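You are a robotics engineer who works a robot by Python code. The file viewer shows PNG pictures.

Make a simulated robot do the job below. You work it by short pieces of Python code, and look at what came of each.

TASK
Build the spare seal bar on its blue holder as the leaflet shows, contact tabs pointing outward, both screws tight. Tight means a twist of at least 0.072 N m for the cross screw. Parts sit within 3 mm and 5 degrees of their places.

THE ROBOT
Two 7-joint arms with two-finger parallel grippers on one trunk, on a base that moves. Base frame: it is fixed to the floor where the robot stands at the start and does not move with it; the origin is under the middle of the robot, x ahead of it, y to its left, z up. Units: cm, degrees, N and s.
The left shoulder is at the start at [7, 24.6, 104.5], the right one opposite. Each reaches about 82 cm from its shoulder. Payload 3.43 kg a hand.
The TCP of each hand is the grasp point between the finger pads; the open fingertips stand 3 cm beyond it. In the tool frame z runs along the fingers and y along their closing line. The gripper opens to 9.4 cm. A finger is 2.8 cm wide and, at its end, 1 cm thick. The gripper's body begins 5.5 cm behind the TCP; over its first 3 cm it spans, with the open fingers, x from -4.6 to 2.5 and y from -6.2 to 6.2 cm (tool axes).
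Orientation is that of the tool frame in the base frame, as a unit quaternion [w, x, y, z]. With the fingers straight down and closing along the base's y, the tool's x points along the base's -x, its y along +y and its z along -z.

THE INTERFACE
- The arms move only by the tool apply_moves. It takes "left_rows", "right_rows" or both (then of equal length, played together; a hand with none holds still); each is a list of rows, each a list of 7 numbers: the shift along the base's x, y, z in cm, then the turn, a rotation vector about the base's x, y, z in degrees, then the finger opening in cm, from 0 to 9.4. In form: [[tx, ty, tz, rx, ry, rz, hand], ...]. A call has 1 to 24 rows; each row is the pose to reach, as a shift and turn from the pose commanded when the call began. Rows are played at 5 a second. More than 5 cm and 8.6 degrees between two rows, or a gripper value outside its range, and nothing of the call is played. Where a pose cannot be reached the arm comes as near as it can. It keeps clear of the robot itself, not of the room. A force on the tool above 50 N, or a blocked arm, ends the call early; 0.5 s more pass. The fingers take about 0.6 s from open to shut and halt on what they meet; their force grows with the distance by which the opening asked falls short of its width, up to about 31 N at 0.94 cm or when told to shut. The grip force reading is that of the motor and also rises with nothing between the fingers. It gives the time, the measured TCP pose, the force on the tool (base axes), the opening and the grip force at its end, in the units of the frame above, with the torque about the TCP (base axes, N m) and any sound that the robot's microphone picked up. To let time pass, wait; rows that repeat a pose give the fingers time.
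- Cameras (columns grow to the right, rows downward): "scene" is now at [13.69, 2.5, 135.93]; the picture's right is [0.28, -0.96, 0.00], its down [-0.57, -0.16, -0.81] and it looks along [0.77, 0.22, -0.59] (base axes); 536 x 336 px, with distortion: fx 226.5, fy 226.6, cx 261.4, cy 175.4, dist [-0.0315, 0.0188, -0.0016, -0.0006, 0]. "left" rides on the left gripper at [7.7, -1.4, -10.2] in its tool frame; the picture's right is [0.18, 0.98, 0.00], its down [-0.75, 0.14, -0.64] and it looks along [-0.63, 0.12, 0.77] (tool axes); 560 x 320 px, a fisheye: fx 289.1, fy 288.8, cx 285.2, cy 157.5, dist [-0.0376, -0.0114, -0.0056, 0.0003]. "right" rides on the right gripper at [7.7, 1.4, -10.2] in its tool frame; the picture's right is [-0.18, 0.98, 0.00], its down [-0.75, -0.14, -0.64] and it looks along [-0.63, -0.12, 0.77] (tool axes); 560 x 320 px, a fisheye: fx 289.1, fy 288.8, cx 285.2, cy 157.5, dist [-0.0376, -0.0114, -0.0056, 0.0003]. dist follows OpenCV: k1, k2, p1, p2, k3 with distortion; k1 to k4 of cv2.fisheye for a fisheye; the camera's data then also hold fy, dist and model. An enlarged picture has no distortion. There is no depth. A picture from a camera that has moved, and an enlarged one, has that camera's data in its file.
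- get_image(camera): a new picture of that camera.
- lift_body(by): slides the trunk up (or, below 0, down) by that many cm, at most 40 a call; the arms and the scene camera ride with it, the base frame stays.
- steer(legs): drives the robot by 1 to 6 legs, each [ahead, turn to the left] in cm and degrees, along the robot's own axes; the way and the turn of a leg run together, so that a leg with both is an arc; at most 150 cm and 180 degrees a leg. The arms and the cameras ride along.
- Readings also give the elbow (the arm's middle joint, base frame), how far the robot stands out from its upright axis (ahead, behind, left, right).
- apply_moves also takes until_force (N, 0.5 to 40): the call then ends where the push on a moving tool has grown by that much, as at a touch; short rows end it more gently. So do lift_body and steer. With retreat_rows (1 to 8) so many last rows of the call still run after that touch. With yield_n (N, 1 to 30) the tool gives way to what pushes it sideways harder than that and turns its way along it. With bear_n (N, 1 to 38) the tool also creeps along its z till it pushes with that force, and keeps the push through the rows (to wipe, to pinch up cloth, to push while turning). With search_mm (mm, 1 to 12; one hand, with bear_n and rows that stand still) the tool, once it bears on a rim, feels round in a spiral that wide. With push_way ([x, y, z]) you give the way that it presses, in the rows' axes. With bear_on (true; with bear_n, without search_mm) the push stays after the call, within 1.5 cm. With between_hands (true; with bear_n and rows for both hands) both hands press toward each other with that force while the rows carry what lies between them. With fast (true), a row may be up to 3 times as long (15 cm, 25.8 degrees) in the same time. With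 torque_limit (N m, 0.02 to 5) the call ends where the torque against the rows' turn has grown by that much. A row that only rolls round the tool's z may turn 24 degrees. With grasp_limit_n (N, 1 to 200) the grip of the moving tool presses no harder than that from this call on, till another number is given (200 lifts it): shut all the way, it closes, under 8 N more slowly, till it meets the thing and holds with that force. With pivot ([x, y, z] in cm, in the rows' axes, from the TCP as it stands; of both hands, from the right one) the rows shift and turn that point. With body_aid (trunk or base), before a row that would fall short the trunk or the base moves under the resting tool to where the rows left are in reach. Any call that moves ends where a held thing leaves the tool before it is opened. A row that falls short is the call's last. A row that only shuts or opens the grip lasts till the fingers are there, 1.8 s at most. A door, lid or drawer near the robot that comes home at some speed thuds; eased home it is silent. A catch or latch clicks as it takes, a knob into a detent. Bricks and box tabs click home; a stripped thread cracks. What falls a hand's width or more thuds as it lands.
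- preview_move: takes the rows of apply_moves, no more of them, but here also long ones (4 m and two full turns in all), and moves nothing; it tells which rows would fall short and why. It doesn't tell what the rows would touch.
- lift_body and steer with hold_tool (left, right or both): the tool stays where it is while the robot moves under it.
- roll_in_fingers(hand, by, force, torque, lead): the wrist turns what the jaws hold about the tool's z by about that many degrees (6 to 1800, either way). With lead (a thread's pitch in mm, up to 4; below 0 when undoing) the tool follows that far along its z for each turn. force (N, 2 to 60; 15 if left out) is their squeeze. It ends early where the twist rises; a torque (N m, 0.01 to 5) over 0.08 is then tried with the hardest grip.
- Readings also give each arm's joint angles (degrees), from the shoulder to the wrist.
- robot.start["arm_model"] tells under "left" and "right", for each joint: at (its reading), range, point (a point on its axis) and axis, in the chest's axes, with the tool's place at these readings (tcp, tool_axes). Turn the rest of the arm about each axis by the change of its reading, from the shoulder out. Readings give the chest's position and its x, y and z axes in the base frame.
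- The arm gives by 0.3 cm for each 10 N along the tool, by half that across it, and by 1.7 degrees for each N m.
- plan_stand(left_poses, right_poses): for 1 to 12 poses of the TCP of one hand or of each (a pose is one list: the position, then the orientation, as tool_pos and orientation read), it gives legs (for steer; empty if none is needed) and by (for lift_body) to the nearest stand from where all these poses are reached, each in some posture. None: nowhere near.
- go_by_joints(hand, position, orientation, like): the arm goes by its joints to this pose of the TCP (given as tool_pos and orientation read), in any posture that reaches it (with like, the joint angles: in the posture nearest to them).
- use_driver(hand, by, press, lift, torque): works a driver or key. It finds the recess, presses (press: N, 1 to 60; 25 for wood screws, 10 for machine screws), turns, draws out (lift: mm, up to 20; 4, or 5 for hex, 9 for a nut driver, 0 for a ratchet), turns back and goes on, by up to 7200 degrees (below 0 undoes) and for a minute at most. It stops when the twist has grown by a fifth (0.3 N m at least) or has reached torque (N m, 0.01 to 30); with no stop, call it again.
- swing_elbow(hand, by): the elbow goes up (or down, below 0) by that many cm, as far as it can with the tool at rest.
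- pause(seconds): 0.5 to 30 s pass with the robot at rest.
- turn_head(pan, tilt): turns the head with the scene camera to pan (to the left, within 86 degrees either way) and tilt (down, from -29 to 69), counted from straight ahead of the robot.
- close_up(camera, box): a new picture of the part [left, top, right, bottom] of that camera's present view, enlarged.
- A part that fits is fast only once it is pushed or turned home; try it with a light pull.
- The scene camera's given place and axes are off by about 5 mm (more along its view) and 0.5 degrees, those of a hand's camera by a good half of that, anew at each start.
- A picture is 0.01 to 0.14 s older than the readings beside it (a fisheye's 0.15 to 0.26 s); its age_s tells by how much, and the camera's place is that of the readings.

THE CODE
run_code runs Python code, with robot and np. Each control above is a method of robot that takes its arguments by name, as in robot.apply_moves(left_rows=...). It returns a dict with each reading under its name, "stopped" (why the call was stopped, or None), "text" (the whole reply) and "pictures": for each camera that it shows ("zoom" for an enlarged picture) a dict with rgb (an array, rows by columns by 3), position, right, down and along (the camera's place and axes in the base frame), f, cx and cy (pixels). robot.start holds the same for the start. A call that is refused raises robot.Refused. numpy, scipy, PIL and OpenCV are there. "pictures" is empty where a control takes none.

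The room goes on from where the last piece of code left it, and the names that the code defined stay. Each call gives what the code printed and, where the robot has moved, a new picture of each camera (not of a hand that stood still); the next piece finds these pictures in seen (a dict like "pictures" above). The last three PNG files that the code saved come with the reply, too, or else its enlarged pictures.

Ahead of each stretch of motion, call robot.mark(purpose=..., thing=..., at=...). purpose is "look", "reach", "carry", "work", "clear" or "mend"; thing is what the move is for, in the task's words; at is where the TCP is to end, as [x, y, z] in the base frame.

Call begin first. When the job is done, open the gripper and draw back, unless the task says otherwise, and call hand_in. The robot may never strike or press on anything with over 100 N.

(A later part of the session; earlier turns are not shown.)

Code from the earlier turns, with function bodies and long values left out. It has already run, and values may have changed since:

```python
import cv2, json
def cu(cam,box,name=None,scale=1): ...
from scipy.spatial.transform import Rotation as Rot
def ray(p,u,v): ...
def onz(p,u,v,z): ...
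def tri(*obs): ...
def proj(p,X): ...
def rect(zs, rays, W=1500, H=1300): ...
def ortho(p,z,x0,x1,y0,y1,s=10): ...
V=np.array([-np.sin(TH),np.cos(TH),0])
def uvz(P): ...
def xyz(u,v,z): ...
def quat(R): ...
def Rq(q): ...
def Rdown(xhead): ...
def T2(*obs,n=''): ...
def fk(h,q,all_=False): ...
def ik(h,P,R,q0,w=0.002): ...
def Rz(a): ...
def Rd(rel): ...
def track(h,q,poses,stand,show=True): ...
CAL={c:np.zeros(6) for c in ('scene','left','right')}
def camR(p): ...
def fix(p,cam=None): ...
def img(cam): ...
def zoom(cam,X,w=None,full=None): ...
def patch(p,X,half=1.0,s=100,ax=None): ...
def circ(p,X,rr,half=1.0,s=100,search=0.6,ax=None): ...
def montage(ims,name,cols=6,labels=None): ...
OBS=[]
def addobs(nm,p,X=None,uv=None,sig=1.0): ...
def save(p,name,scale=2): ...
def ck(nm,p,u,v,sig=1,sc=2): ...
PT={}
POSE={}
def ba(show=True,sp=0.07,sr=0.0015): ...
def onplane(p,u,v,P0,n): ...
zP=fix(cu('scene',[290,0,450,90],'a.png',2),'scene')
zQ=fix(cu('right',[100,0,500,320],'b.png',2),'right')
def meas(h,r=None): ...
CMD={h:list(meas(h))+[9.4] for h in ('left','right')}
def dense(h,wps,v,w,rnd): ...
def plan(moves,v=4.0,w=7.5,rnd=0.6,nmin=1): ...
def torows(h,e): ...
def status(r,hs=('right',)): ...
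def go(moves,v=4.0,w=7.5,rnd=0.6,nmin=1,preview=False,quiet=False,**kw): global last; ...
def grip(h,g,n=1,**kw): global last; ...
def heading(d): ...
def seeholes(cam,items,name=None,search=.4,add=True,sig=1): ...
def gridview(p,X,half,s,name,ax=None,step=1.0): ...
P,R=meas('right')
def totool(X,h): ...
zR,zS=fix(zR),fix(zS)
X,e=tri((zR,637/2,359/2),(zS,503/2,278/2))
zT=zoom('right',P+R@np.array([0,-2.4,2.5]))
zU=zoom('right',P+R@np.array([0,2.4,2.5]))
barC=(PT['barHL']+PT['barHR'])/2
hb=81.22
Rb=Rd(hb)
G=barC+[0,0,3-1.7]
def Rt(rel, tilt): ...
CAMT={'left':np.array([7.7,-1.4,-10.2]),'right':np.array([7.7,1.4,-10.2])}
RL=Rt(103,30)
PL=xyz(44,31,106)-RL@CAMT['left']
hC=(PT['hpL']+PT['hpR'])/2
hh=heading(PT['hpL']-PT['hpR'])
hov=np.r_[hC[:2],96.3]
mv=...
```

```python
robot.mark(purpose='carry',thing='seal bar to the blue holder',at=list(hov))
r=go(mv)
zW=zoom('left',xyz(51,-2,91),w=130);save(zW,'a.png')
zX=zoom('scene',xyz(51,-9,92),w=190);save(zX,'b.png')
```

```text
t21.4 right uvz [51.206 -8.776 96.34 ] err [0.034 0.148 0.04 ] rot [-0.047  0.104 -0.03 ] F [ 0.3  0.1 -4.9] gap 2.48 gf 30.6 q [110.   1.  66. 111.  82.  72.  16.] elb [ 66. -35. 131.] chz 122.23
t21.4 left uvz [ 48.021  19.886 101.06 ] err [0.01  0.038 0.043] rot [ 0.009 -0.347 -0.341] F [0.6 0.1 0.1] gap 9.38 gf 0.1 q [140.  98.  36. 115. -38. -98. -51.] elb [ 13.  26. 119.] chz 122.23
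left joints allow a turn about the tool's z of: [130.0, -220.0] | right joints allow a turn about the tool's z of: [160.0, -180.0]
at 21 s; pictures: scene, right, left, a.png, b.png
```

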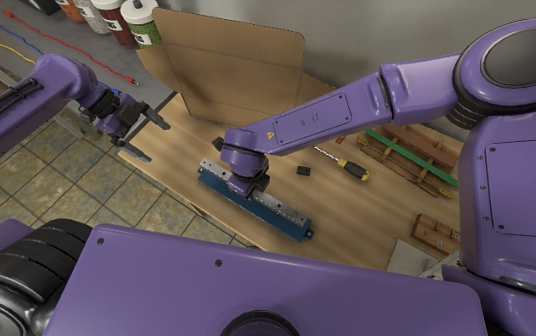

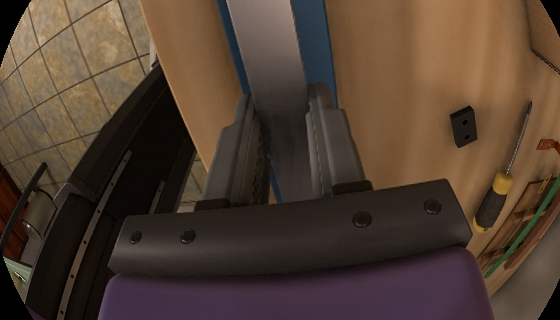

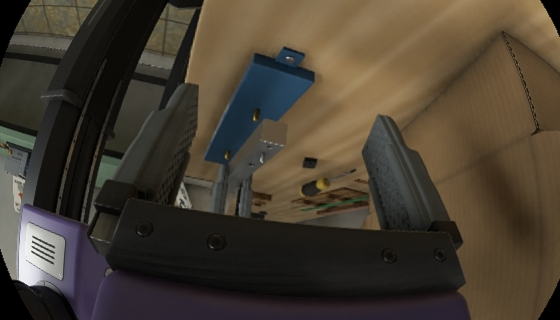

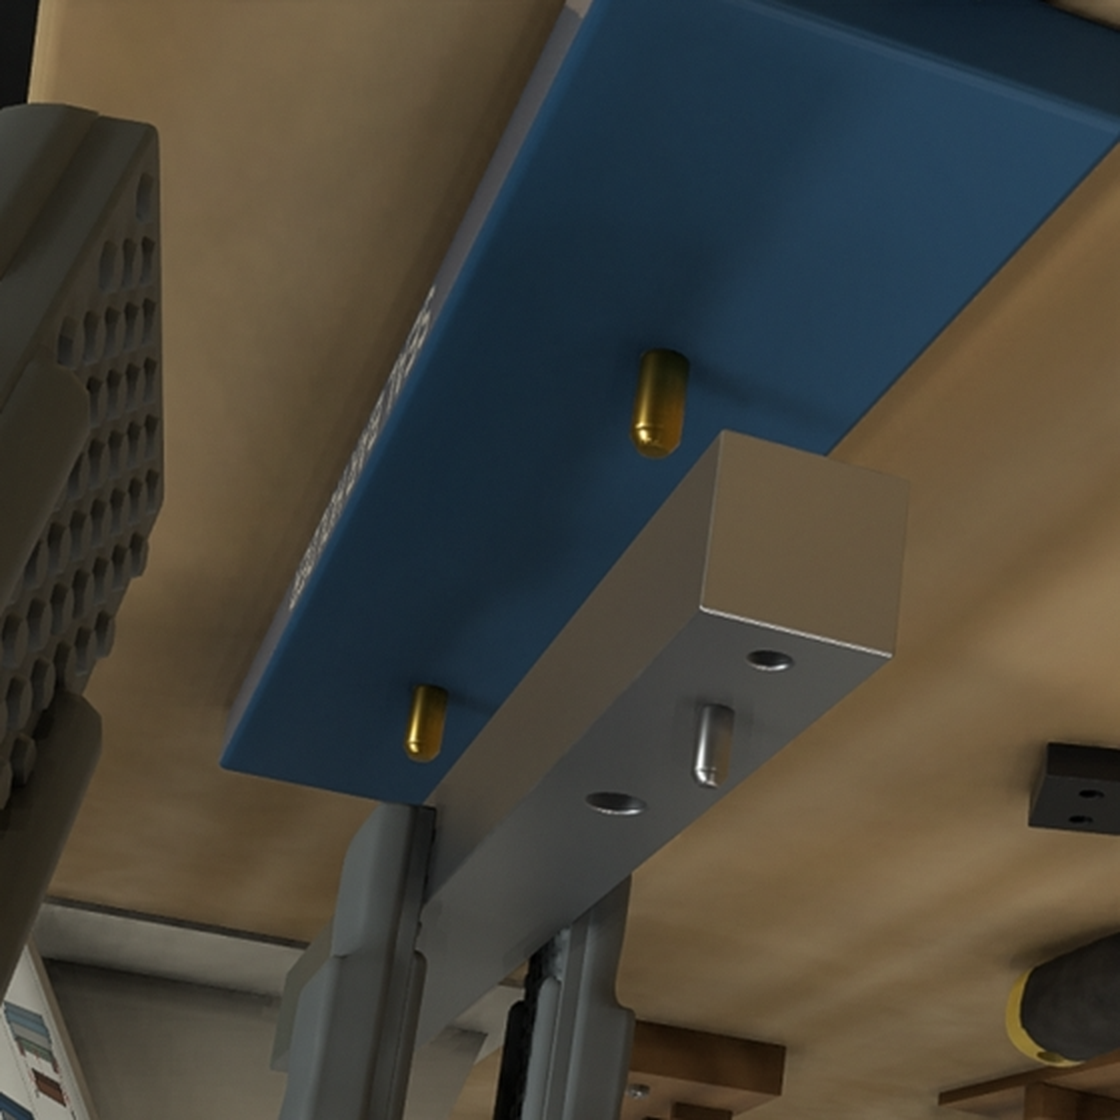

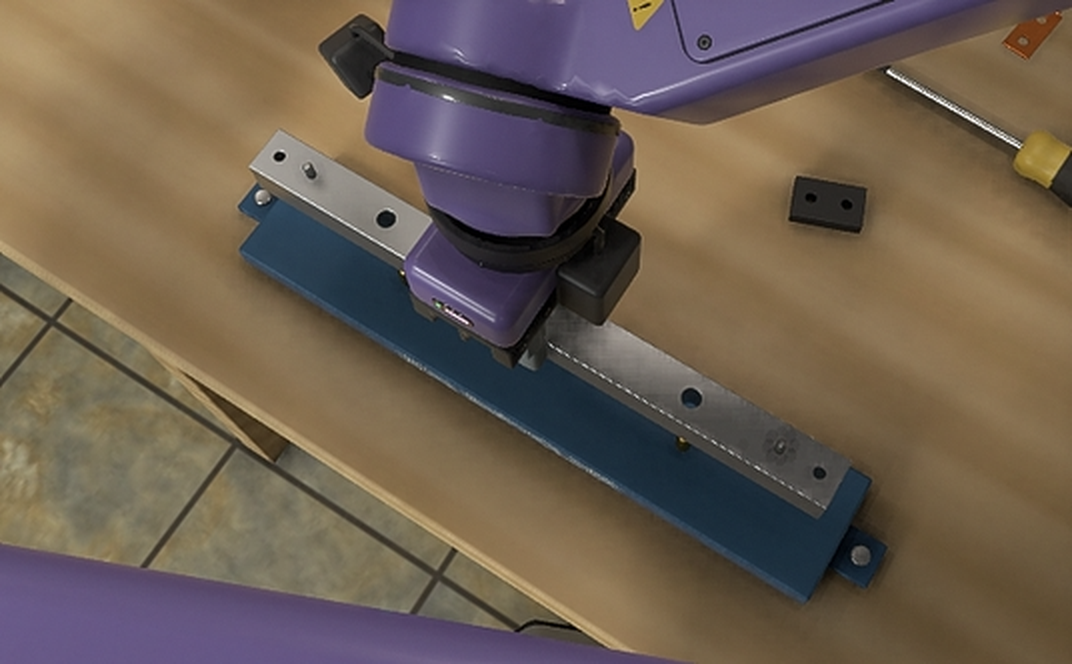

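```python
P,R=meas('right')
def held(X,Pg=Pg,Rg=Rg): P,R=meas('right');return P+R@(Rg.T@(X-Pg))
it=[('h1L',(.25,.28),held(PT['barL'])),('h1HL',(.44,.48),held(PT['barHL'])),('h1HR',(.44,.48),held(PT['barHR'])),('h1R',(.25,.28),held(PT['barR']))]
oS=seeholes('scene',it+[('hsR',(.42,.48)),('hsL',(.42,.48))],'a.png',search=.35)
oL=seeholes('left',it[:2],'b.png',search=.6)
def crop(p,X,half=60,sc=4):
    u,v=proj(p,X);M=np.float32([[1/sc,0,u-half+.5/sc],[0,1/sc,v-half+.5/sc]])
    im=cv2.warpAffine(p['rgb'],M,(2*half*sc,2*half*sc),flags=cv2.WARP_INVERSE_MAP|cv2.INTER_CUBIC)
    im=np.clip(im.astype(float)*min(2.5,240/max(1,np.percentile(im,99.5))),0,255).astype(np.uint8)
    cv2.drawMarker(im,(half*sc,half*sc),(255,0,0),cv2.MARKER_CROSS,9,1)
    return im,(lambda a,b:(u-half+(a+.5)/sc,v-half+(b+.5)/sc))
pl_=[zoom('left',PT[n]) for n in ('hpL','hpR')];cr=[crop(p,PT[n]) for p,n in zip(pl_,('hpL','hpR'))]
montage([c[0] for c in cr],'c.png')
```

```text
h1L scene [51.56   6.329 94.833] d [0.155 0.235 0.   ] r 0.28
h1HL scene [51.467 -0.137 94.827] d [0.105 0.275 0.   ] r 0.46
h1HR scene [ 51.196 -17.144  94.882] d [0.065 0.285 0.   ] r 0.47
h1R scene [ 51.099 -23.651  94.905] d [0.065 0.285 0.   ] r 0.28
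hsR scene [ 50.882 -27.541  86.597] d [-0.005  0.065  0.   ] r 0.48
hsL scene [51.521  9.942 86.442] d [-0.035  0.055  0.   ] r 0.44
h1L left [51.73   5.749 94.833] d [ 0.325 -0.345  0.   ] r 0.28
h1HL left [51.607 -0.857 94.827] d [ 0.245 -0.445  0.   ] r 0.45
at 21 s; pictures: a.png, b.png, c.png
```

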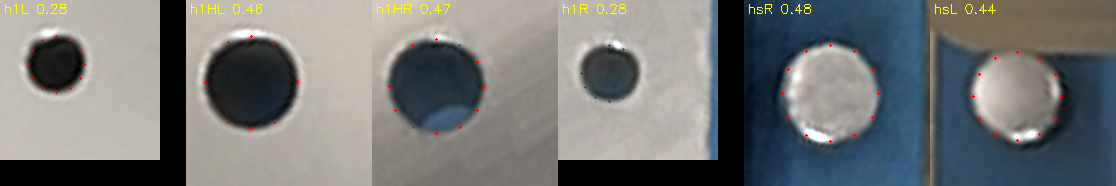

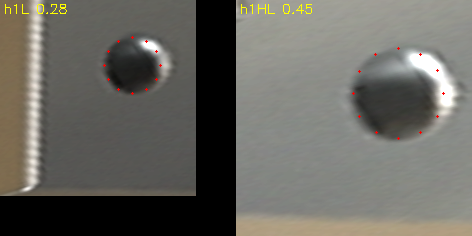

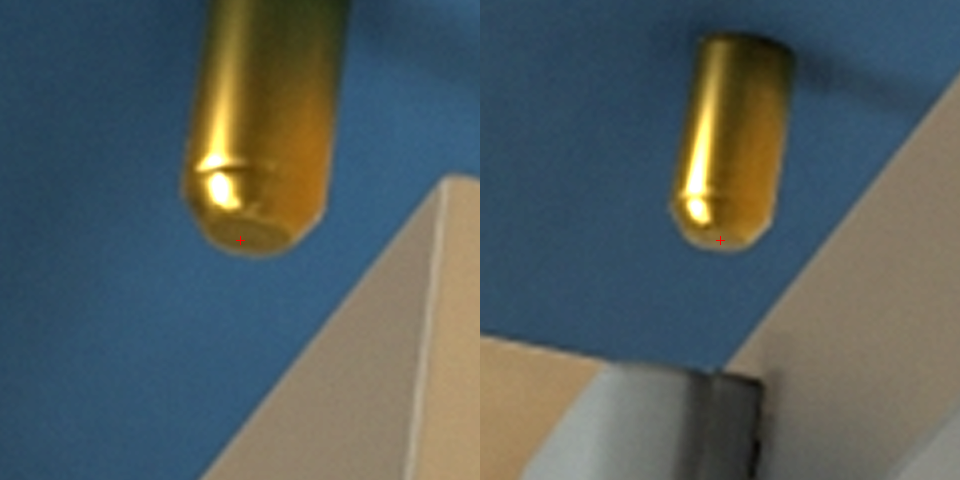

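```python
addobs('hpL',pl_[0],uv=cr[0][1](251,237));addobs('hpR',pl_[1],uv=cr[1][1](239,239))
ba(['hpL','hpR','h1L','h1HL','hsL','hsR'])
def fixp(p):
    raw=p['raw'];k=(p['cam'],)+tuple(np.round(np.array(raw['position'],float),2));c=CAL[p['cam']]+POSE.get(k,np.zeros(6))
    q=dict(raw);R=camR(raw);R2=R@Rot.from_rotvec(c[:3]).as_matrix()
    q.update(position=np.array(raw['position'])+R@c[3:],right=R2[:,0],down=R2[:,1],along=R2[:,2],raw=raw,cam=p['cam']);return q
def reloc(o,z): p,X=o;return onz(fixp(p),*proj(p,X),z)
zb=PT['h1HL'][2]
hl=PT['h1HL'];hr=reloc(oS['h1HR'],zb+0.03)
print(uvz(hl),uvz(hr),np.linalg.norm(hl-hr),np.linalg.norm(PT['hpL']-PT['hpR']))
print('offset',uvz((PT['hpL']+PT['hpR'])/2-(hl+hr)/2),heading(PT['hpL']-PT['hpR'])-heading(hl-hr))
zW=fixp(zW)
e0=PT['h1L']+V*1.0
for nm,u,v in [('bot-near',722,430),('bot-far',908,480),('top-near',702,607),('top-far',891,655)]:
    print(nm,uvz(onplane(zW,u/2,v/2,e0,V)))
print('holder top',uvz(onplane(zW,664/2,358/2,PT['hpL'],V)),'bar pin top',uvz(onplane(zW,709/2,781/2,PT['h1L']-2*V,V)))
```

```text
scene [0.128 0.077 0.773] [ 0.092  0.044 -0.216] +- [0.133 0.123 0.118] [0.152 0.178 0.198]
left [0.038 0.119 0.029] [ 0.001 -0.125  0.096] +- [0.144 0.139 0.149] [0.132 0.151 0.176]
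right [-0.153 -0.187 -0.151] [ 0.015  0.097 -0.136] +- [0.123 0.119 0.113] [0.11  0.131 0.166]
rms 0.3533881875332211 [('hpR', 'right', np.float64(0.9)), ('hsR', 'left', np.float64(0.9)), ('hpR', 'scene', np.float64(0.9)), ('wbB', 'scene', np.float64(0.8))]
h1HL [51.44  -0.254 95.039] +- [0.11  0.106 0.15 ]
h1L [51.559  6.201 95.032] +- [0.119 0.113 0.147]
hpL [51.331 -0.446 89.218] +- [0.102 0.104 0.149]
hpR [ 51.035 -17.365  89.134] +- [0.094 0.092 0.166]
hsL [51.554  9.87  86.522] +- [0.159 0.388 0.71 ]
hsR [ 50.891 -27.59   86.597] +- [0.115 0.091 0.215]
[51.44  -0.254 95.039] [ 51.166 -17.199  95.069] 16.94689288682371 16.922732407004386
offset [-0.12  -0.179 -5.878] -0.0786789744266514
bot-near [50.351  7.201 92.705]
bot-far [52.77   7.201 92.718]
top-near [50.373  7.201 95.019]
top-far [52.757  7.201 95.061]
holder top [51.313 -0.446 87.583] bar pin top [51.55   4.201 96.026]
at 21 s; pictures: none, as the robot has not moved
```

```python
c=CMD['right'][0]+xyz(-0.12,-0.18,0);Rc=Rz(-0.08)@CMD['right'][1]
robot.mark(purpose='carry',thing='seal bar onto the holder pins',at=list(c-[0,0,5.15]))
r=go({'right':[(c-[0,0,2.5],Rc,None,0.7),(c-[0,0,4.6],Rc,None,0.45),(c-[0,0,5.45],Rc,None,0.2)]},until_force=7)
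save(zoom('left',xyz(51,-2,89),w=130),'a.png')
save(zoom('scene',xyz(51,-9,90),w=190),'b.png')
```

```text
t25.1 right uvz [51.12 -8.86 91.27] err [0.068 0.243 0.42 ] rot [-0.047  0.105  0.05 ] F [ 0.3  0.2 -4.7] gap 2.48 gf 30.8 q [105.  -2.  60. 109.  77.  67.  20.] elb [ 66. -33. 128.] chz 122.21
STOPPED: stopped in row 15 (right hand): the force on the tool changed by as much as was asked; the commanded pose now lies on the row's line, as far along as the tool got
right joints allow a turn about the tool's z of: [240.0, -190.0] | stopped in row 15 (right hand): the force on the tool changed by as much as was asked; the commanded pose now lies on the row's line, as far along as the tool got
at 25 s; pictures: scene, right, a.png, b.png
```

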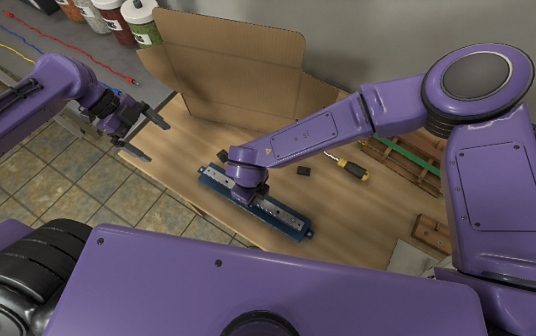

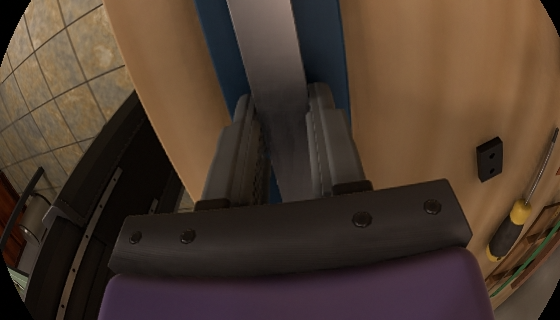

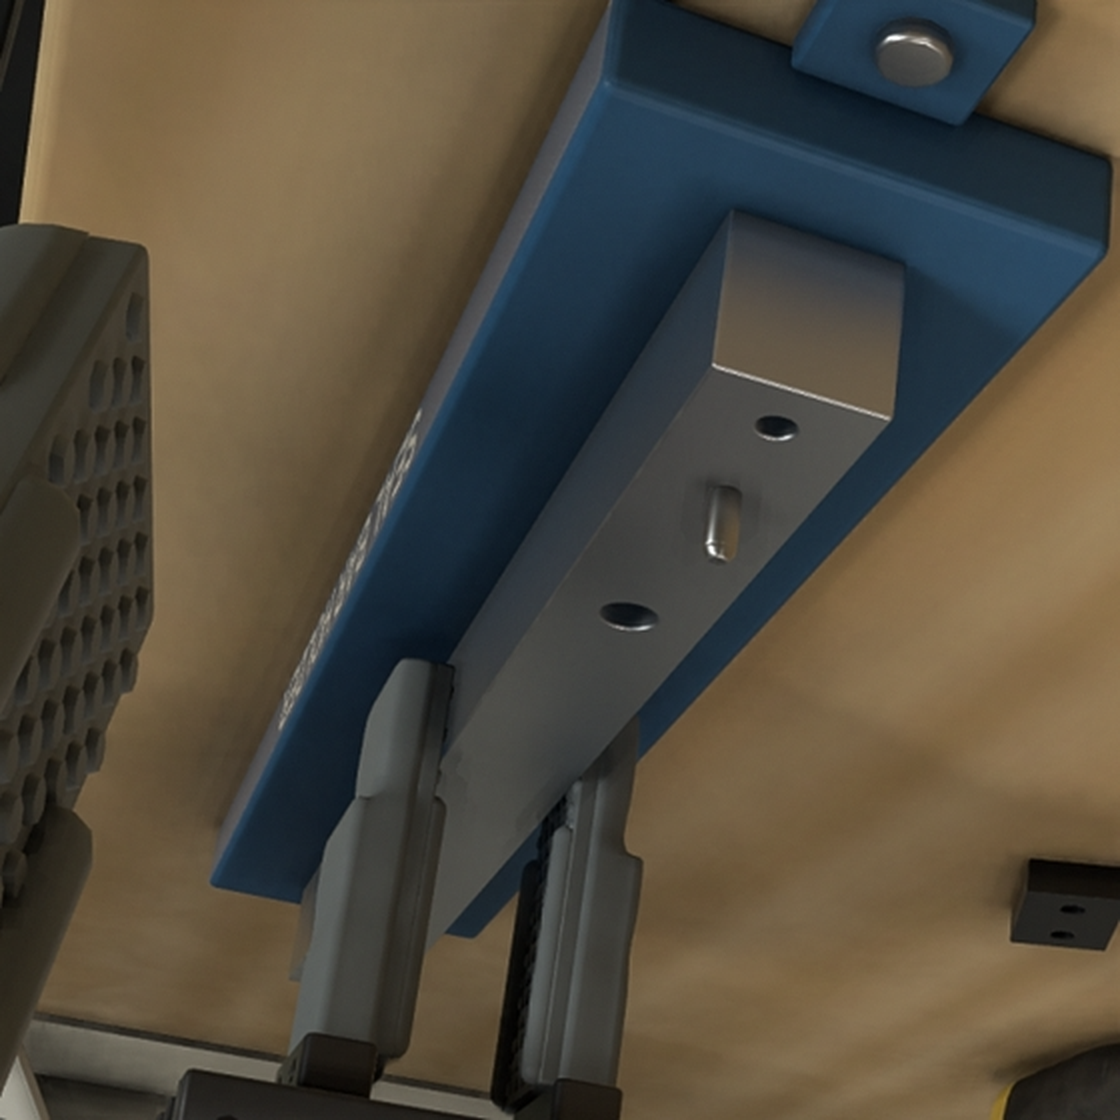

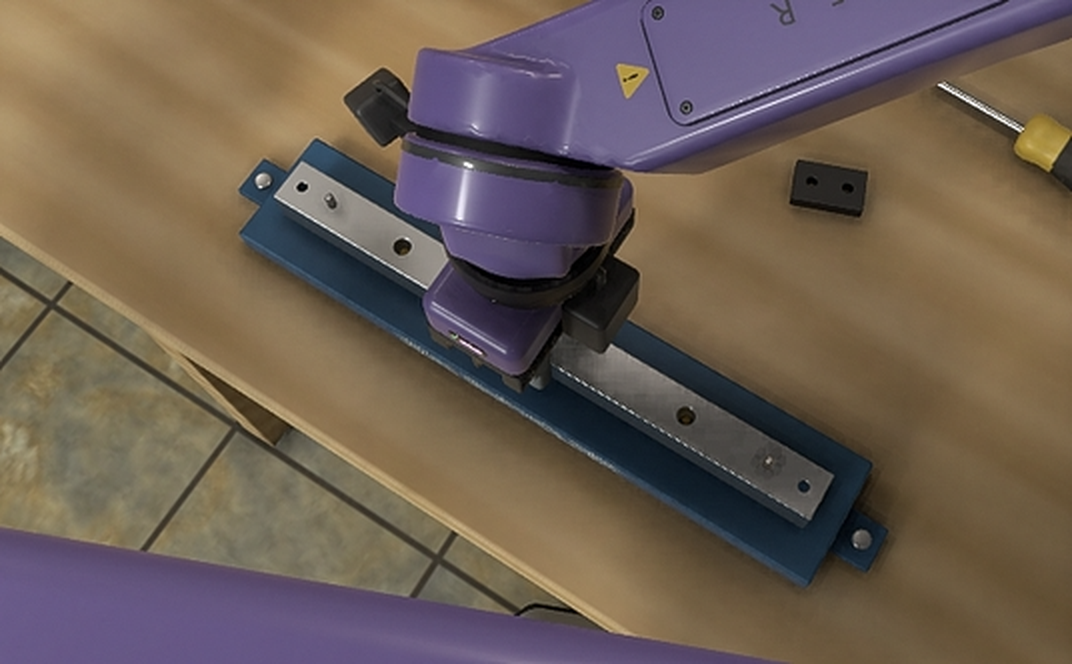

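```python
Pbar,Rbar=meas('right')
c=CMD['right'][0].copy()
robot.mark(purpose='clear',thing='seal bar',at=list(c+[0,0,9]))
r=go({'right':[(c+[0,0,0.05],None,3.6,0.04),(c+[0,0,9],None,3.6,3)]},rnd=.45)
zt_=89.92;bd=Rd(89.1)[:,0]
C0=np.r_[((PT['hpL']+PT['hpR'])/2)[:2],zt_]
it=[('bL',(.25,.28),C0+15*bd),('bHL',(.44,.48),C0+8.5*bd),('bHR',(.44,.48),C0-8.5*bd),('bR',(.25,.28),C0-15*bd)]
oS=seeholes('scene',it+[('hsR',(.42,.48)),('hsL',(.42,.48))],'a.png',search=.3)
oL=seeholes('left',it+[('hsL',(.42,.48))],'b.png',search=.5)
oR=seeholes('right',it[2:],'c.png',search=.35)
```

```text
t26.8 right uvz [ 50.92  -8.94 100.22] err [-0.2   -0.079 -0.05 ] rot [0.   0.   0.05] F [-0.1 -0.9 -0.2] gap 3.63 gf 0.0 q [114.   3.  70. 113.  84.  76.  13.] elb [ 66. -36. 133.] chz 122.23
right joints allow a turn about the tool's z of: [160.0, -180.0]
bL scene [51.384  6.138 89.92 ] d [-0.035  0.045  0.   ] r 0.28
bHL scene [51.242 -0.322 89.92 ] d [-0.075  0.085  0.   ] r 0.44
bHR scene [ 50.985 -17.309  89.92 ] d [-0.065  0.095  0.   ] r 0.48
bR scene [ 50.882 -23.809  89.92 ] d [-0.065  0.095  0.   ] r 0.28
hsR scene [ 50.896 -27.575  86.597] d [0.005 0.015 0.   ] r 0.48
hsL scene [51.549  9.895 86.522] d [-0.005  0.025  0.   ] r 0.44
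bL left [51.454  5.878 89.92 ] d [ 0.035 -0.215  0.   ] r 0.27
bHL left [51.342 -0.602 89.92 ] d [ 0.025 -0.195  0.   ] r 0.44
bHR left [ 51.045 -17.429  89.92 ] d [-0.005 -0.025  0.   ] r 0.44
bR left [ 50.932 -23.869  89.92 ] d [-0.015  0.035  0.   ] r 0.25
hsL left [51.639  9.415 86.522] d [ 0.085 -0.455  0.   ] r 0.48
bHR right [ 51.025 -17.759  89.92 ] d [-0.025 -0.355  0.   ] r 0.48
bR right [ 50.722 -23.559  89.92 ] d [-0.225  0.345  0.   ] r 0.26
at 27 s; pictures: scene, right, a.png, b.png, c.png
```

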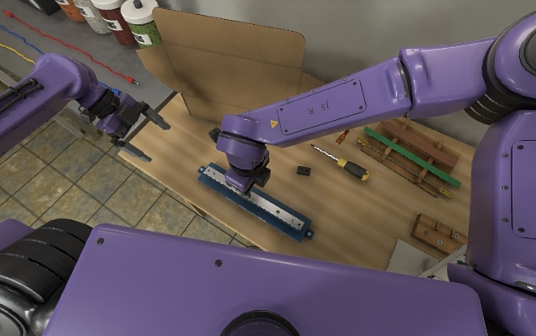

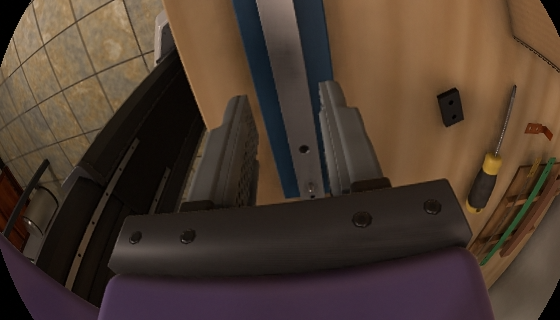

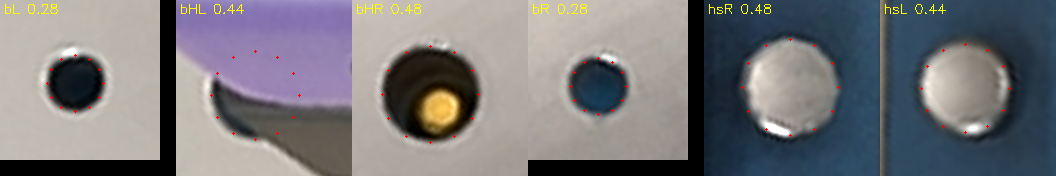

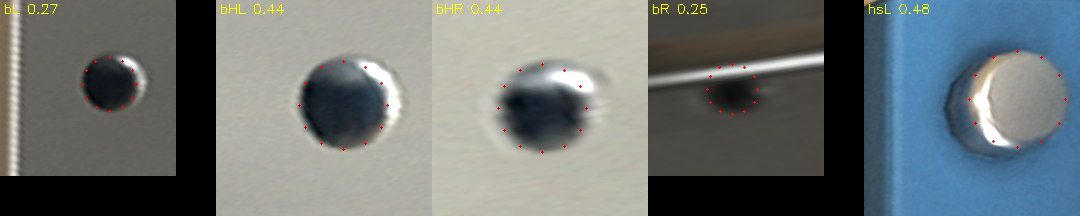

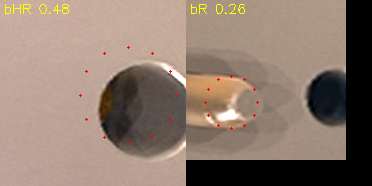

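```python
def drop(n,cam,k=1):
    for i in range(len(OBS)-1,-1,-1):
        if OBS[i]['n']==n and OBS[i]['cam']==cam:
            OBS.pop(i);k-=1
            if not k: break
drop('bHL','scene');drop('bHR','right');drop('bR','right');drop('hsL','left');drop('bR','left')
oR=seeholes('right',[('bHR',(.46,.49),C0-9.0*bd),('bR',(.27,.29),C0-15.65*bd)],'a.png',search=.3)
ba(['bL','bHR','bR','hpL','hpR','grL','grR','grL2','grR2','ribL','ribR','tab1a'])
for k,v in POSE.items(): print(k[0],uvz(np.array(k[1:])).round(0),np.degrees(v[:3]),v[3:])
```

```text
bHR right [ 50.857 -17.929  89.92 ] d [-0.185 -0.025  0.   ] r 0.47
bR right [ 50.752 -24.579  89.92 ] d [-0.185 -0.025  0.   ] r 0.28
scene [0.097 0.048 0.77 ] [ 0.179  0.089 -0.112] +- [0.128 0.122 0.113] [0.145 0.175 0.183]
left [ 0.032  0.083 -0.036] [-0.069 -0.11   0.159] +- [0.143 0.132 0.148] [0.127 0.15  0.166]
right [-0.136 -0.185 -0.167] [-0.007 -0.022 -0.027] +- [0.121 0.118 0.107] [0.093 0.12  0.159]
rms 0.3647486070963421 [('hpR', 'right', np.float64(1.2)), ('hsR', 'left', np.float64(1.0)), ('wbB', 'scene', np.float64(0.8)), ('hpR', 'left', np.float64(0.8))]
bHR [ 50.894 -17.431  90.121] +- [0.077 0.089 0.18 ]
bL [51.296  5.9   90.119] +- [0.096 0.106 0.157]
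bR [ 50.794 -23.885  90.163] +- [0.082 0.091 0.187]
grL [ 90.554 -29.07   87.991] +- [0.131 0.093 0.219]
grL2 [ 90.247 -31.041  87.998] +- [0.131 0.092 0.218]
grR [ 85.982 -58.762  87.944] +- [0.168 0.109 0.231]
grR2 [ 86.293 -56.785  87.949] +- [0.163 0.106 0.23 ]
hpL [51.288 -0.534 89.195] +- [0.082 0.098 0.147]
hpR [ 50.99  -17.428  89.125] +- [0.079 0.087 0.164]
ribL [ 85.796 -28.109  88.006] +- [0.115 0.087 0.21 ]
ribR [ 81.24  -57.768  87.936] +- [0.15  0.107 0.222]
tab1a [ 83.137 -22.778  85.977] +- [0.15  0.104 0.245]
left [ 51.  -8. 130.] [0.067 0.036 0.015] [ 0.027 -0.048  0.014]
right [ 26. -32. 121.] [-0.042 -0.004  0.04 ] [0.012 0.047 0.012]
right [ 66. -18. 139.] [-0.012 -0.029 -0.041] [-0.011  0.006 -0.021]
scene [ 12.  -7. 136.] [0.013 0.    0.012] [-0.016 -0.023 -0.012]
scene [ 35. -22. 150.] [ 0.004 -0.026  0.006] [0.003 0.019 0.019]
right [ 99. -38. 112.] [-0.03   0.007 -0.026] [0.003 0.032 0.008]
left [ 44.  31. 106.] [ 0.01   0.028 -0.007] [ 0.003 -0.016  0.003]
scene [ 35. -22. 150.] [-0.003  0.02   0.01 ] [ 0.011  0.002 -0.006]
left [ 44.  31. 106.] [-0.072 -0.049 -0.015] [-0.039  0.051 -0.008]
right [ 53.  -1. 111.] [ 0.063 -0.005 -0.001] [-0.004 -0.106 -0.   ]
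scene [ 35. -22. 150.] [-0.007  0.008  0.004] [ 0.009  0.006 -0.002]
at 27 s; pictures: a.png
```

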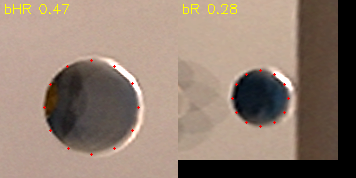

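```python
T2((fix(zP),328,621),(fix(zQ),468,390),n='ear top tip')
T2((fix(zP),88,490),(fix(zQ),657,412),n='ear root')
grC=(PT['grL']+PT['grR'])/2;hg=heading(PT['grL']-PT['grR']);print(uvz(grC),hg)
pre=grC+[0,0,9]
mv={'right':[(xyz(66,-31,101),Rd(86)),(pre,Rd(hg),3.8)]}
robot.mark(purpose='reach',thing='green strip',at=list(pre))
r=go(mv)
p=fix(cu('right',[120,0,460,320]),'right');Rb=Rd(hg)
gridview(p,grC,8,60,'a.png',ax=(Rb[:,1],-Rb[:,0]))
oS=seeholes('scene',[('grL',(.3,.32)),('grL2',(.3,.32)),('grR',(.3,.32)),('grR2',(.3,.32)),('ribL',(.3,.32)),('ribR',(.3,.32))],'b.png',search=.3,add=False)
```

```text
ear top tip [ 70.582  37.717 109.68 ] uvz [ 78.136 -17.295 109.68 ] [0.036, 0.036]
ear root [ 62.766  43.134 113.353] uvz [ 75.727  -8.096 113.353] [0.445, 0.445]
[ 88.268 -43.916  87.968] 81.2465290219258
t30.4 right uvz [ 88.291 -44.091  96.99 ] err [ 0.023 -0.175  0.022] rot [ 0.187 -0.175  0.156] F [1.  0.4 0. ] gap 3.71 gf 0.0 q [122.  58.  36.  92.  86.  77. -59.] elb [ 64. -63. 129.] chz 122.23
right joints allow a turn about the tool's z of: [230.0, -110.0]
grL scene [ 90.589 -29.045  87.991] d [0.035 0.025 0.   ] r 0.3
grL2 scene [ 90.262 -31.036  87.998] d [0.015 0.005 0.   ] r 0.32
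grR scene [ 86.027 -58.797  87.944] d [ 0.045 -0.035  0.   ] r 0.32
grR2 scene [ 86.338 -56.82   87.949] d [ 0.045 -0.035  0.   ] r 0.32
ribL scene [ 85.821 -28.084  88.006] d [0.025 0.025 0.   ] r 0.3
ribR scene [ 81.275 -57.803  87.936] d [ 0.035 -0.035  0.   ] r 0.31
at 30 s; pictures: scene, right, a.png, b.png
```

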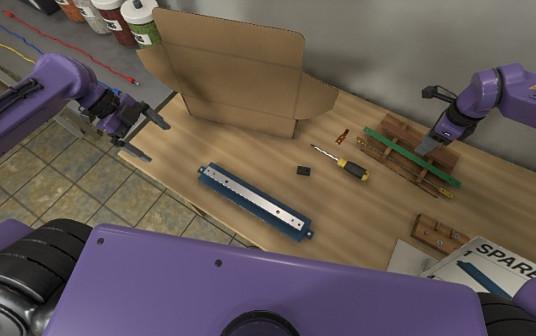

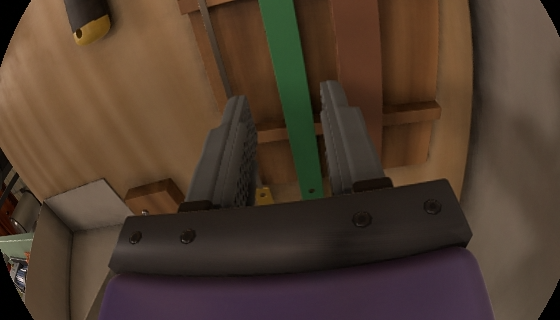

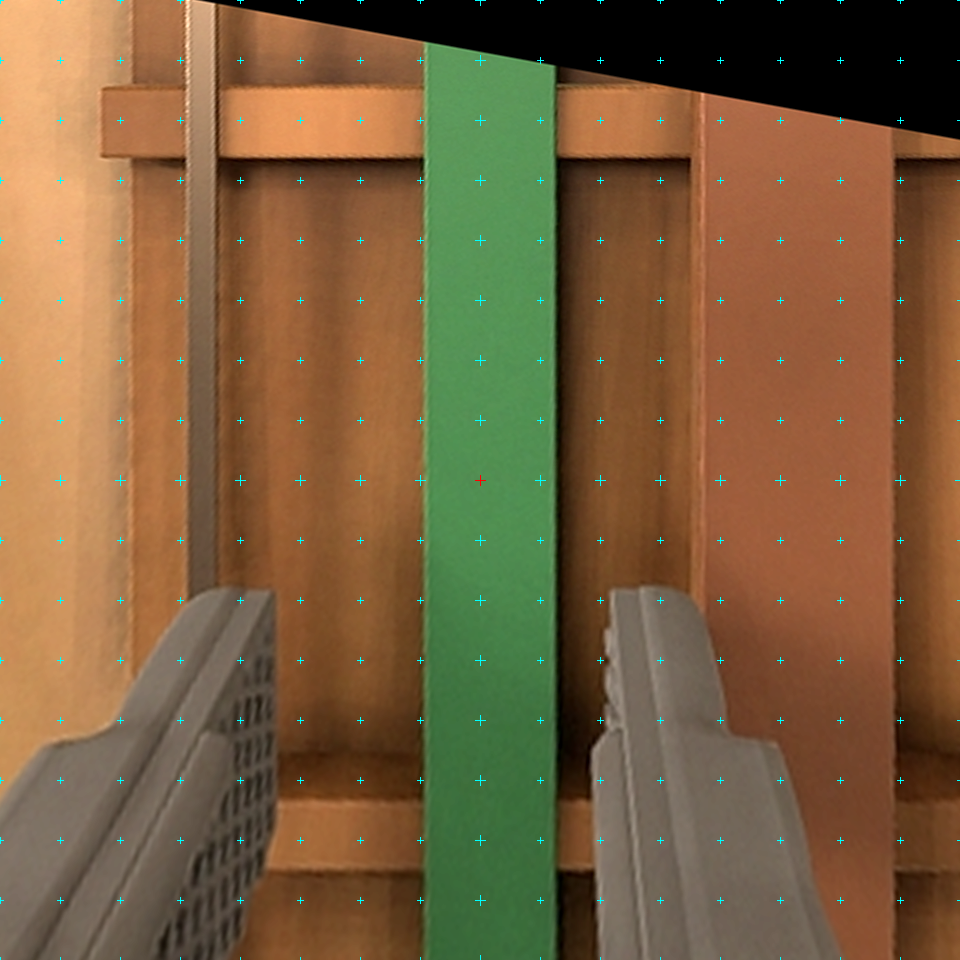

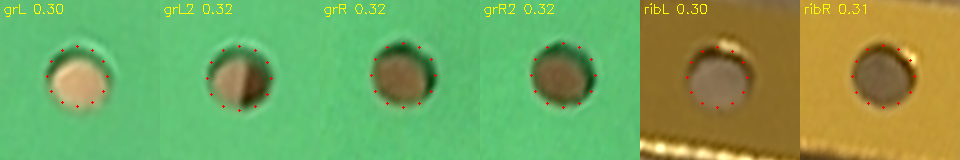

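```python
G=np.r_[grC[:2],90.7]+0.08*Rb[:,1]
robot.mark(purpose='reach',thing='green strip',at=list(G))
r=go({'right':[(G+[0,0,2.5],Rb,3.3,2.0),(G,Rb,3.3,1.2)]})
r=grip('right',0,grasp_limit_n=18)
Pg,Rg=meas('right')
zV=fix(cu('right',[200,30,370,200],'a.png',2),'right')
```

```text
t31.9 right uvz [ 88.274 -44.064  90.68 ] err [-0.072 -0.136 -0.02 ] rot [ 0.04  -0.107  0.156] F [0.3 0.4 0.2] gap 3.36 gf 0.1 q [112.  56.  38.  88.  87.  68. -56.] elb [ 66. -62. 127.] chz 122.23
right joints allow a turn about the tool's z of: [230.0, -110.0]
t32.6 right uvz [ 88.281 -44.057  90.66 ] err [-0.066 -0.128 -0.04 ] rot [ 0.04  -0.107  0.156] F [-0.8 -0.3 -0.9] gap 2.13 gf 17.7 q [112.  56.  38.  88.  87.  68. -56.] elb [ 66. -62. 127.] chz 122.23
right joints allow a turn about the tool's z of: [230.0, -110.0]
at 33 s; pictures: scene, right, a.png
```

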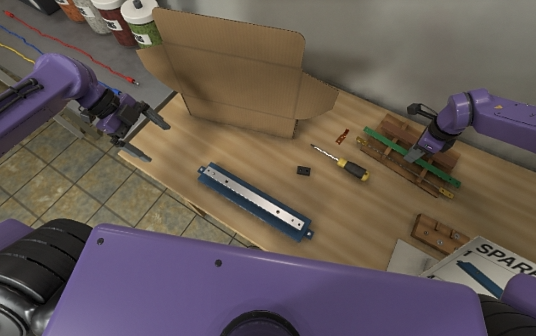

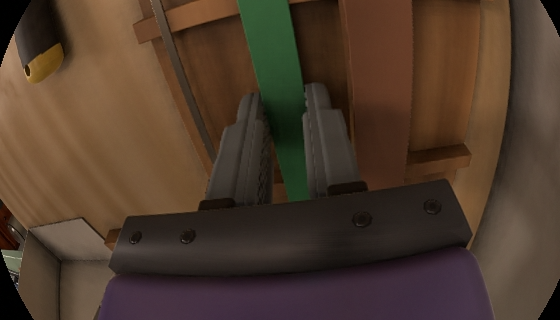

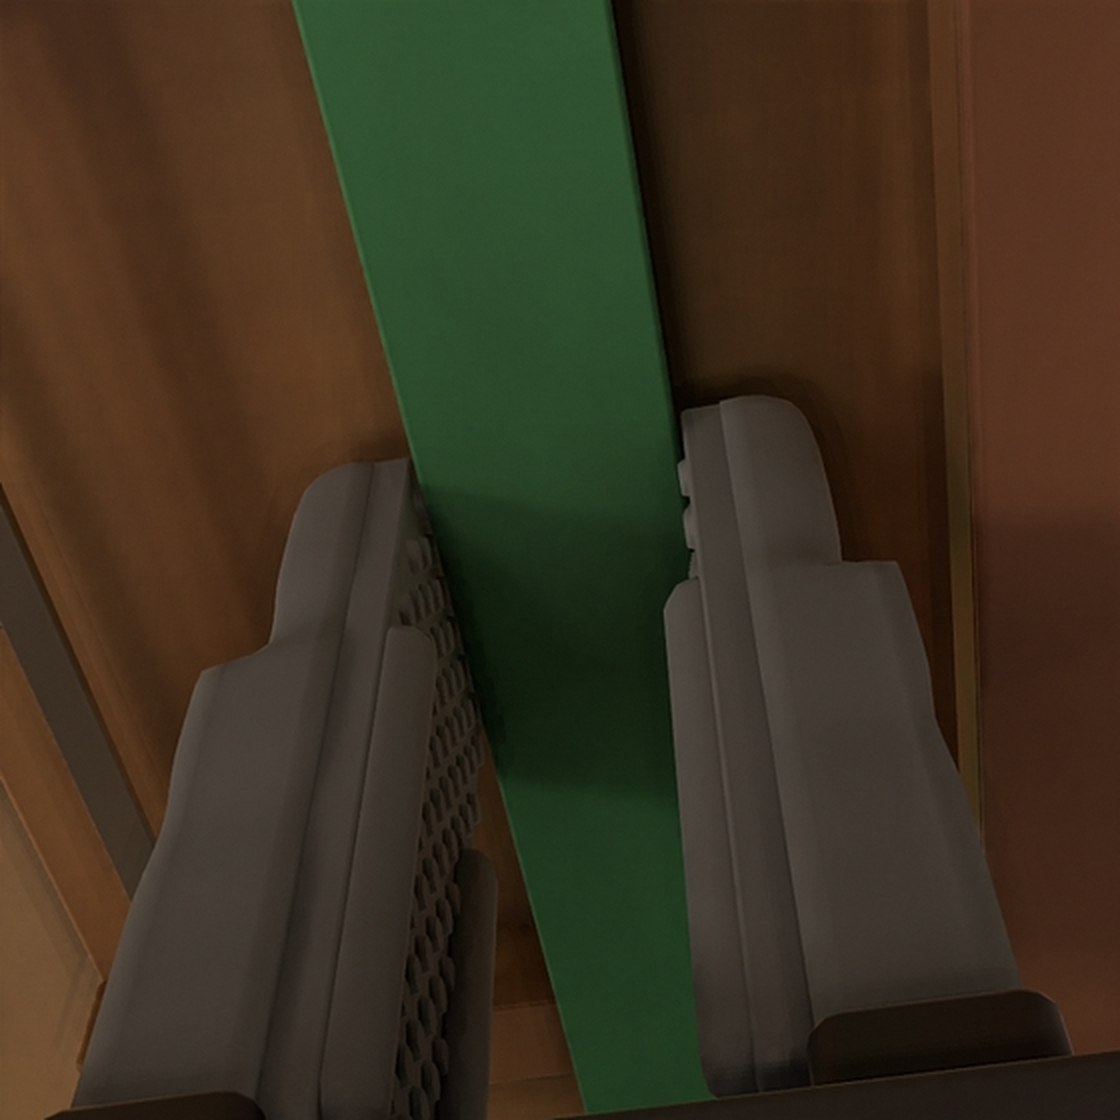

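```python
bd=(PT['bL']-PT['bR']);bd[2]=0;bd/=np.linalg.norm(bd);hb=heading(bd);print(hb)
gL=PT['bL']-2*bd+[0,0,.95];gR=PT['bR']+2*bd+[0,0,.95]
def boxfor(cam,X,w=None):
    full=img(cam);u,v=proj(full,X);W,H=(536,336) if cam=='scene' else (560,320)
    w=w or (89 if cam=='scene' else 93);h=int(w*336/536) if cam=='scene' else w
    l=int(np.clip(u-w/2,0,W-w));t=int(np.clip(v-h/2,0,H-h));return [l,t,l+w,t+h]
REF={}
for key,cam,X in [('SL','scene',gL+bd),('SR','scene',gR-bd),('LL','left',gL+1.5*bd),('LR','left',gR)]:
    b=boxfor(cam,X);REF[key]=dict(cam=cam,box=b,p=fix(cu(cam,b),cam))
cr={k:crop(REF[k]['p'],gL if k[1]=='L' else gR,half=40,sc=5) for k in REF}
montage([c[0] for c in cr.values()],'a.png',2,list(cr))
montage([REF[k]['p']['rgb'] for k in REF],'b.png',2)
```

```text
89.03368871954646
at 33 s; pictures: a.png, b.png
```

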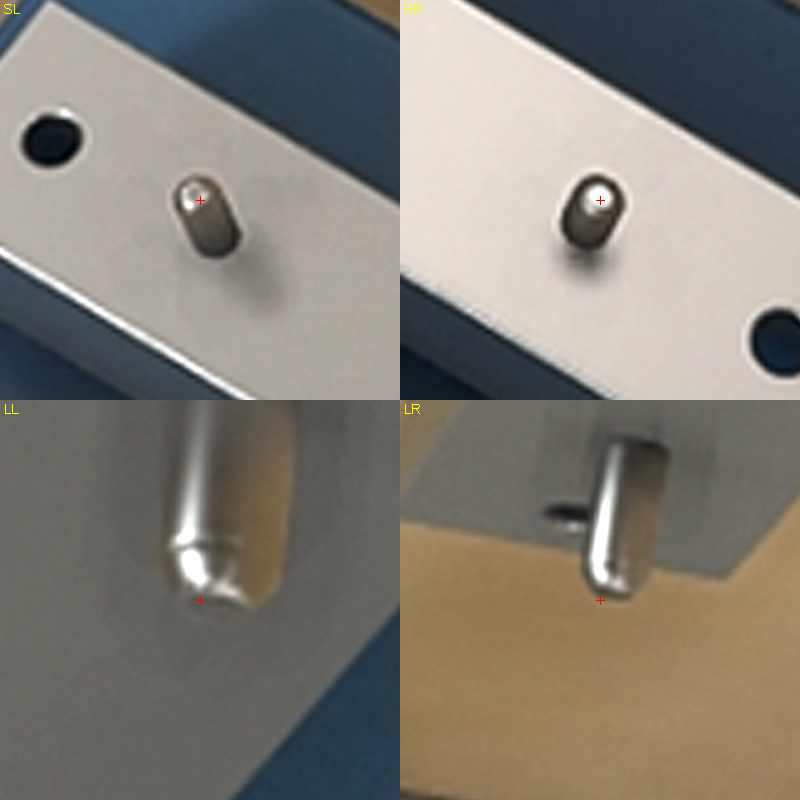

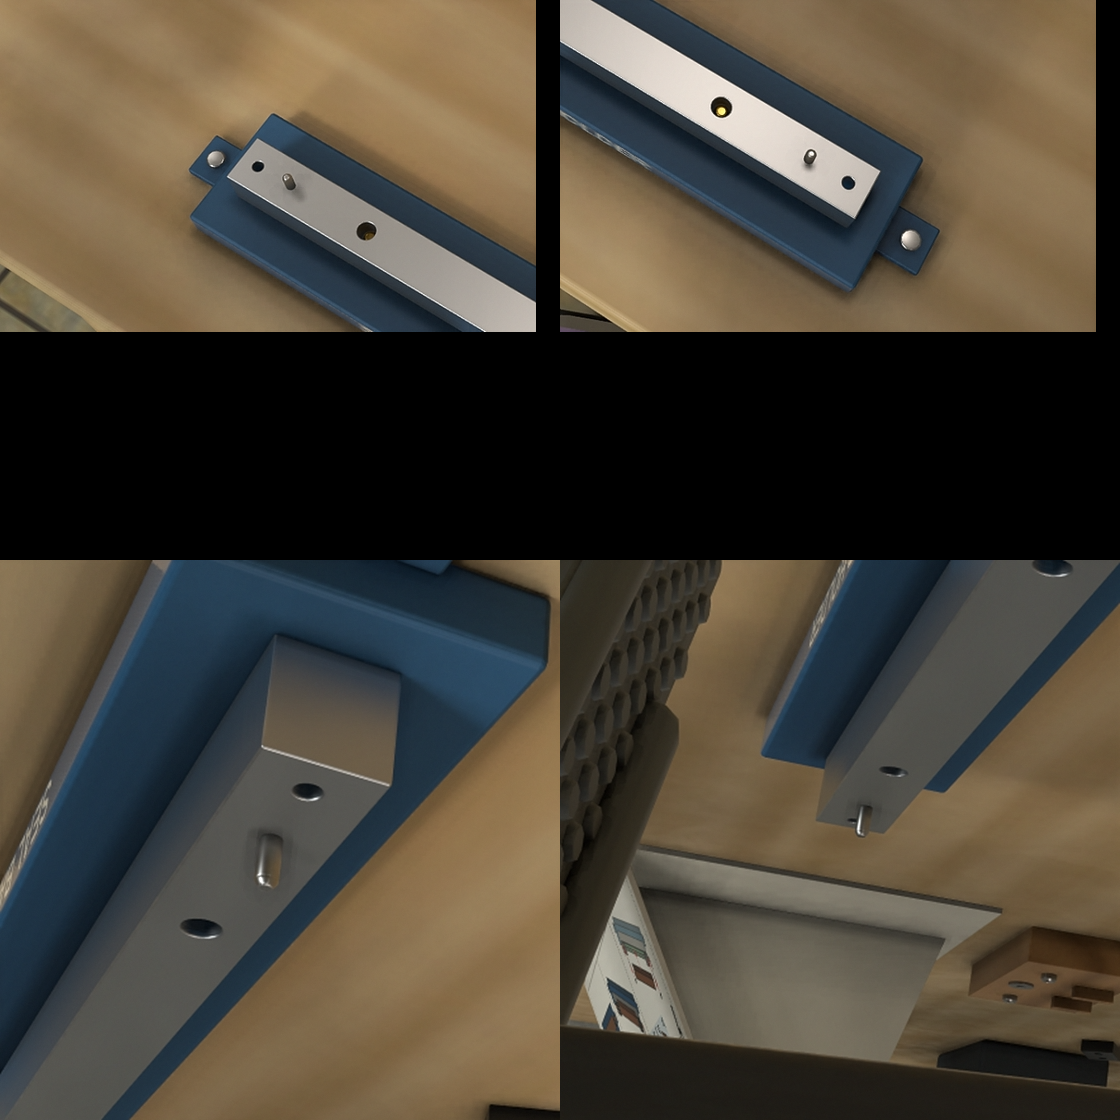

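```python
for k,nm,c in [('SL','pL',(194,193)),('SR','pR',(200,198)),('LL','pL',(217,205)),('LR','pR',(213,194))]:
    addobs(nm,REF[k]['p'],uv=cr[k][1](*c))
for k,nm,rr in [('SL','bL',(.26,.29)),('SL','bHL',(.45,.48)),('SL','hsL',(.44,.48)),('SR','bR',(.26,.29)),('SR','bHR',(.45,.48)),('SR','hsR',(.44,.48)),('LL','bL',(.26,.29)),('LL','bHL',(.45,.48)),('LR','bHR',(.45,.48))]:
    X=PT.get(nm,PT['bL']-6.5*bd);Xc,_,_=circ(REF[k]['p'],X,rr,half=1.1,search=.45);addobs(nm,REF[k]['p'],Xc)
ba(['bL','pL','bHL','bHR','pR','bR'])
for k in REF: REF[k]['p']=fixp(REF[k]['p'])
PIN={n:PT[n].copy() for n in ('pL','pR','bL','bR')}
bd=PIN['pL']-PIN['pR'];bd[2]=0;print(np.linalg.norm(bd));bd/=np.linalg.norm(bd);hb=heading(bd);BC=(PIN['pL']+PIN['pR'])/2;print(uvz(BC),hb)
def carry_rack(hov,Rh,lift=4.0):
    c,R0,_=CMD['right']
    return {'right':[(c+[0,0,lift],R0,None,1.5),(xyz(72,-38,98),Rd(84)),(xyz(61,-26,98),Rd(87)),(hov+xyz(1.5,-2.5,1.5),Rh,None,3.5),(hov,Rh,None,2)]}
hov=np.r_[BC[:2],94.6]
robot.mark(purpose='carry',thing='green strip to the bar',at=list(hov))
r=go(carry_rack(hov,Rd(hb)))
NEW={k:fix(cu(REF[k]['cam'],REF[k]['box']),REF[k]['cam']) for k in REF}
montage([NEW[k]['rgb'] for k in ('LL','LR','SL','SR')],'a.png',2)
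```

```text
scene [0.083 0.042 0.758] [ 0.19   0.084 -0.113] +- [0.127 0.122 0.11 ] [0.145 0.174 0.182]
left [ 0.035  0.072 -0.041] [-0.077 -0.109  0.16 ] +- [0.143 0.128 0.147] [0.125 0.149 0.166]
right [-0.127 -0.189 -0.179] [ 0.001 -0.036 -0.01 ] +- [0.12  0.117 0.106] [0.092 0.118 0.158]
rms 0.35349968669153575 [('hpR', 'right', np.float64(1.2)), ('hsR', 'left', np.float64(1.0)), ('wbB', 'scene', np.float64(0.8)), ('hpR', 'left', np.float64(0.8))]
bHL [51.191 -0.544 90.083] +- [0.086 0.098 0.148]
bHR [ 50.908 -17.421  90.069] +- [0.073 0.085 0.165]
bL [51.292  5.915 90.083] +- [0.09  0.103 0.146]
bR [ 50.804 -23.887  90.099] +- [0.077 0.086 0.172]
pL [51.277  3.931 91.15 ] +- [0.091 0.103 0.147]
pR [ 50.85  -21.905  91.122] +- [0.081 0.089 0.175]
25.839350085472102
[51.064 -8.987 91.136] 89.05344716708106
t37.0 right uvz [51.016 -9.074 94.6  ] err [-0.048 -0.087  0.   ] rot [ 0.047 -0.104 -0.068] F [ 1.4  0.7 -0.7] gap 2.12 gf 16.5 q [105.   1.  66. 112.  76.  74.  18.] elb [ 67. -35. 129.] chz 122.23
right joints allow a turn about the tool's z of: [230.0, -190.0]
at 37 s; pictures: scene, right, a.png
```

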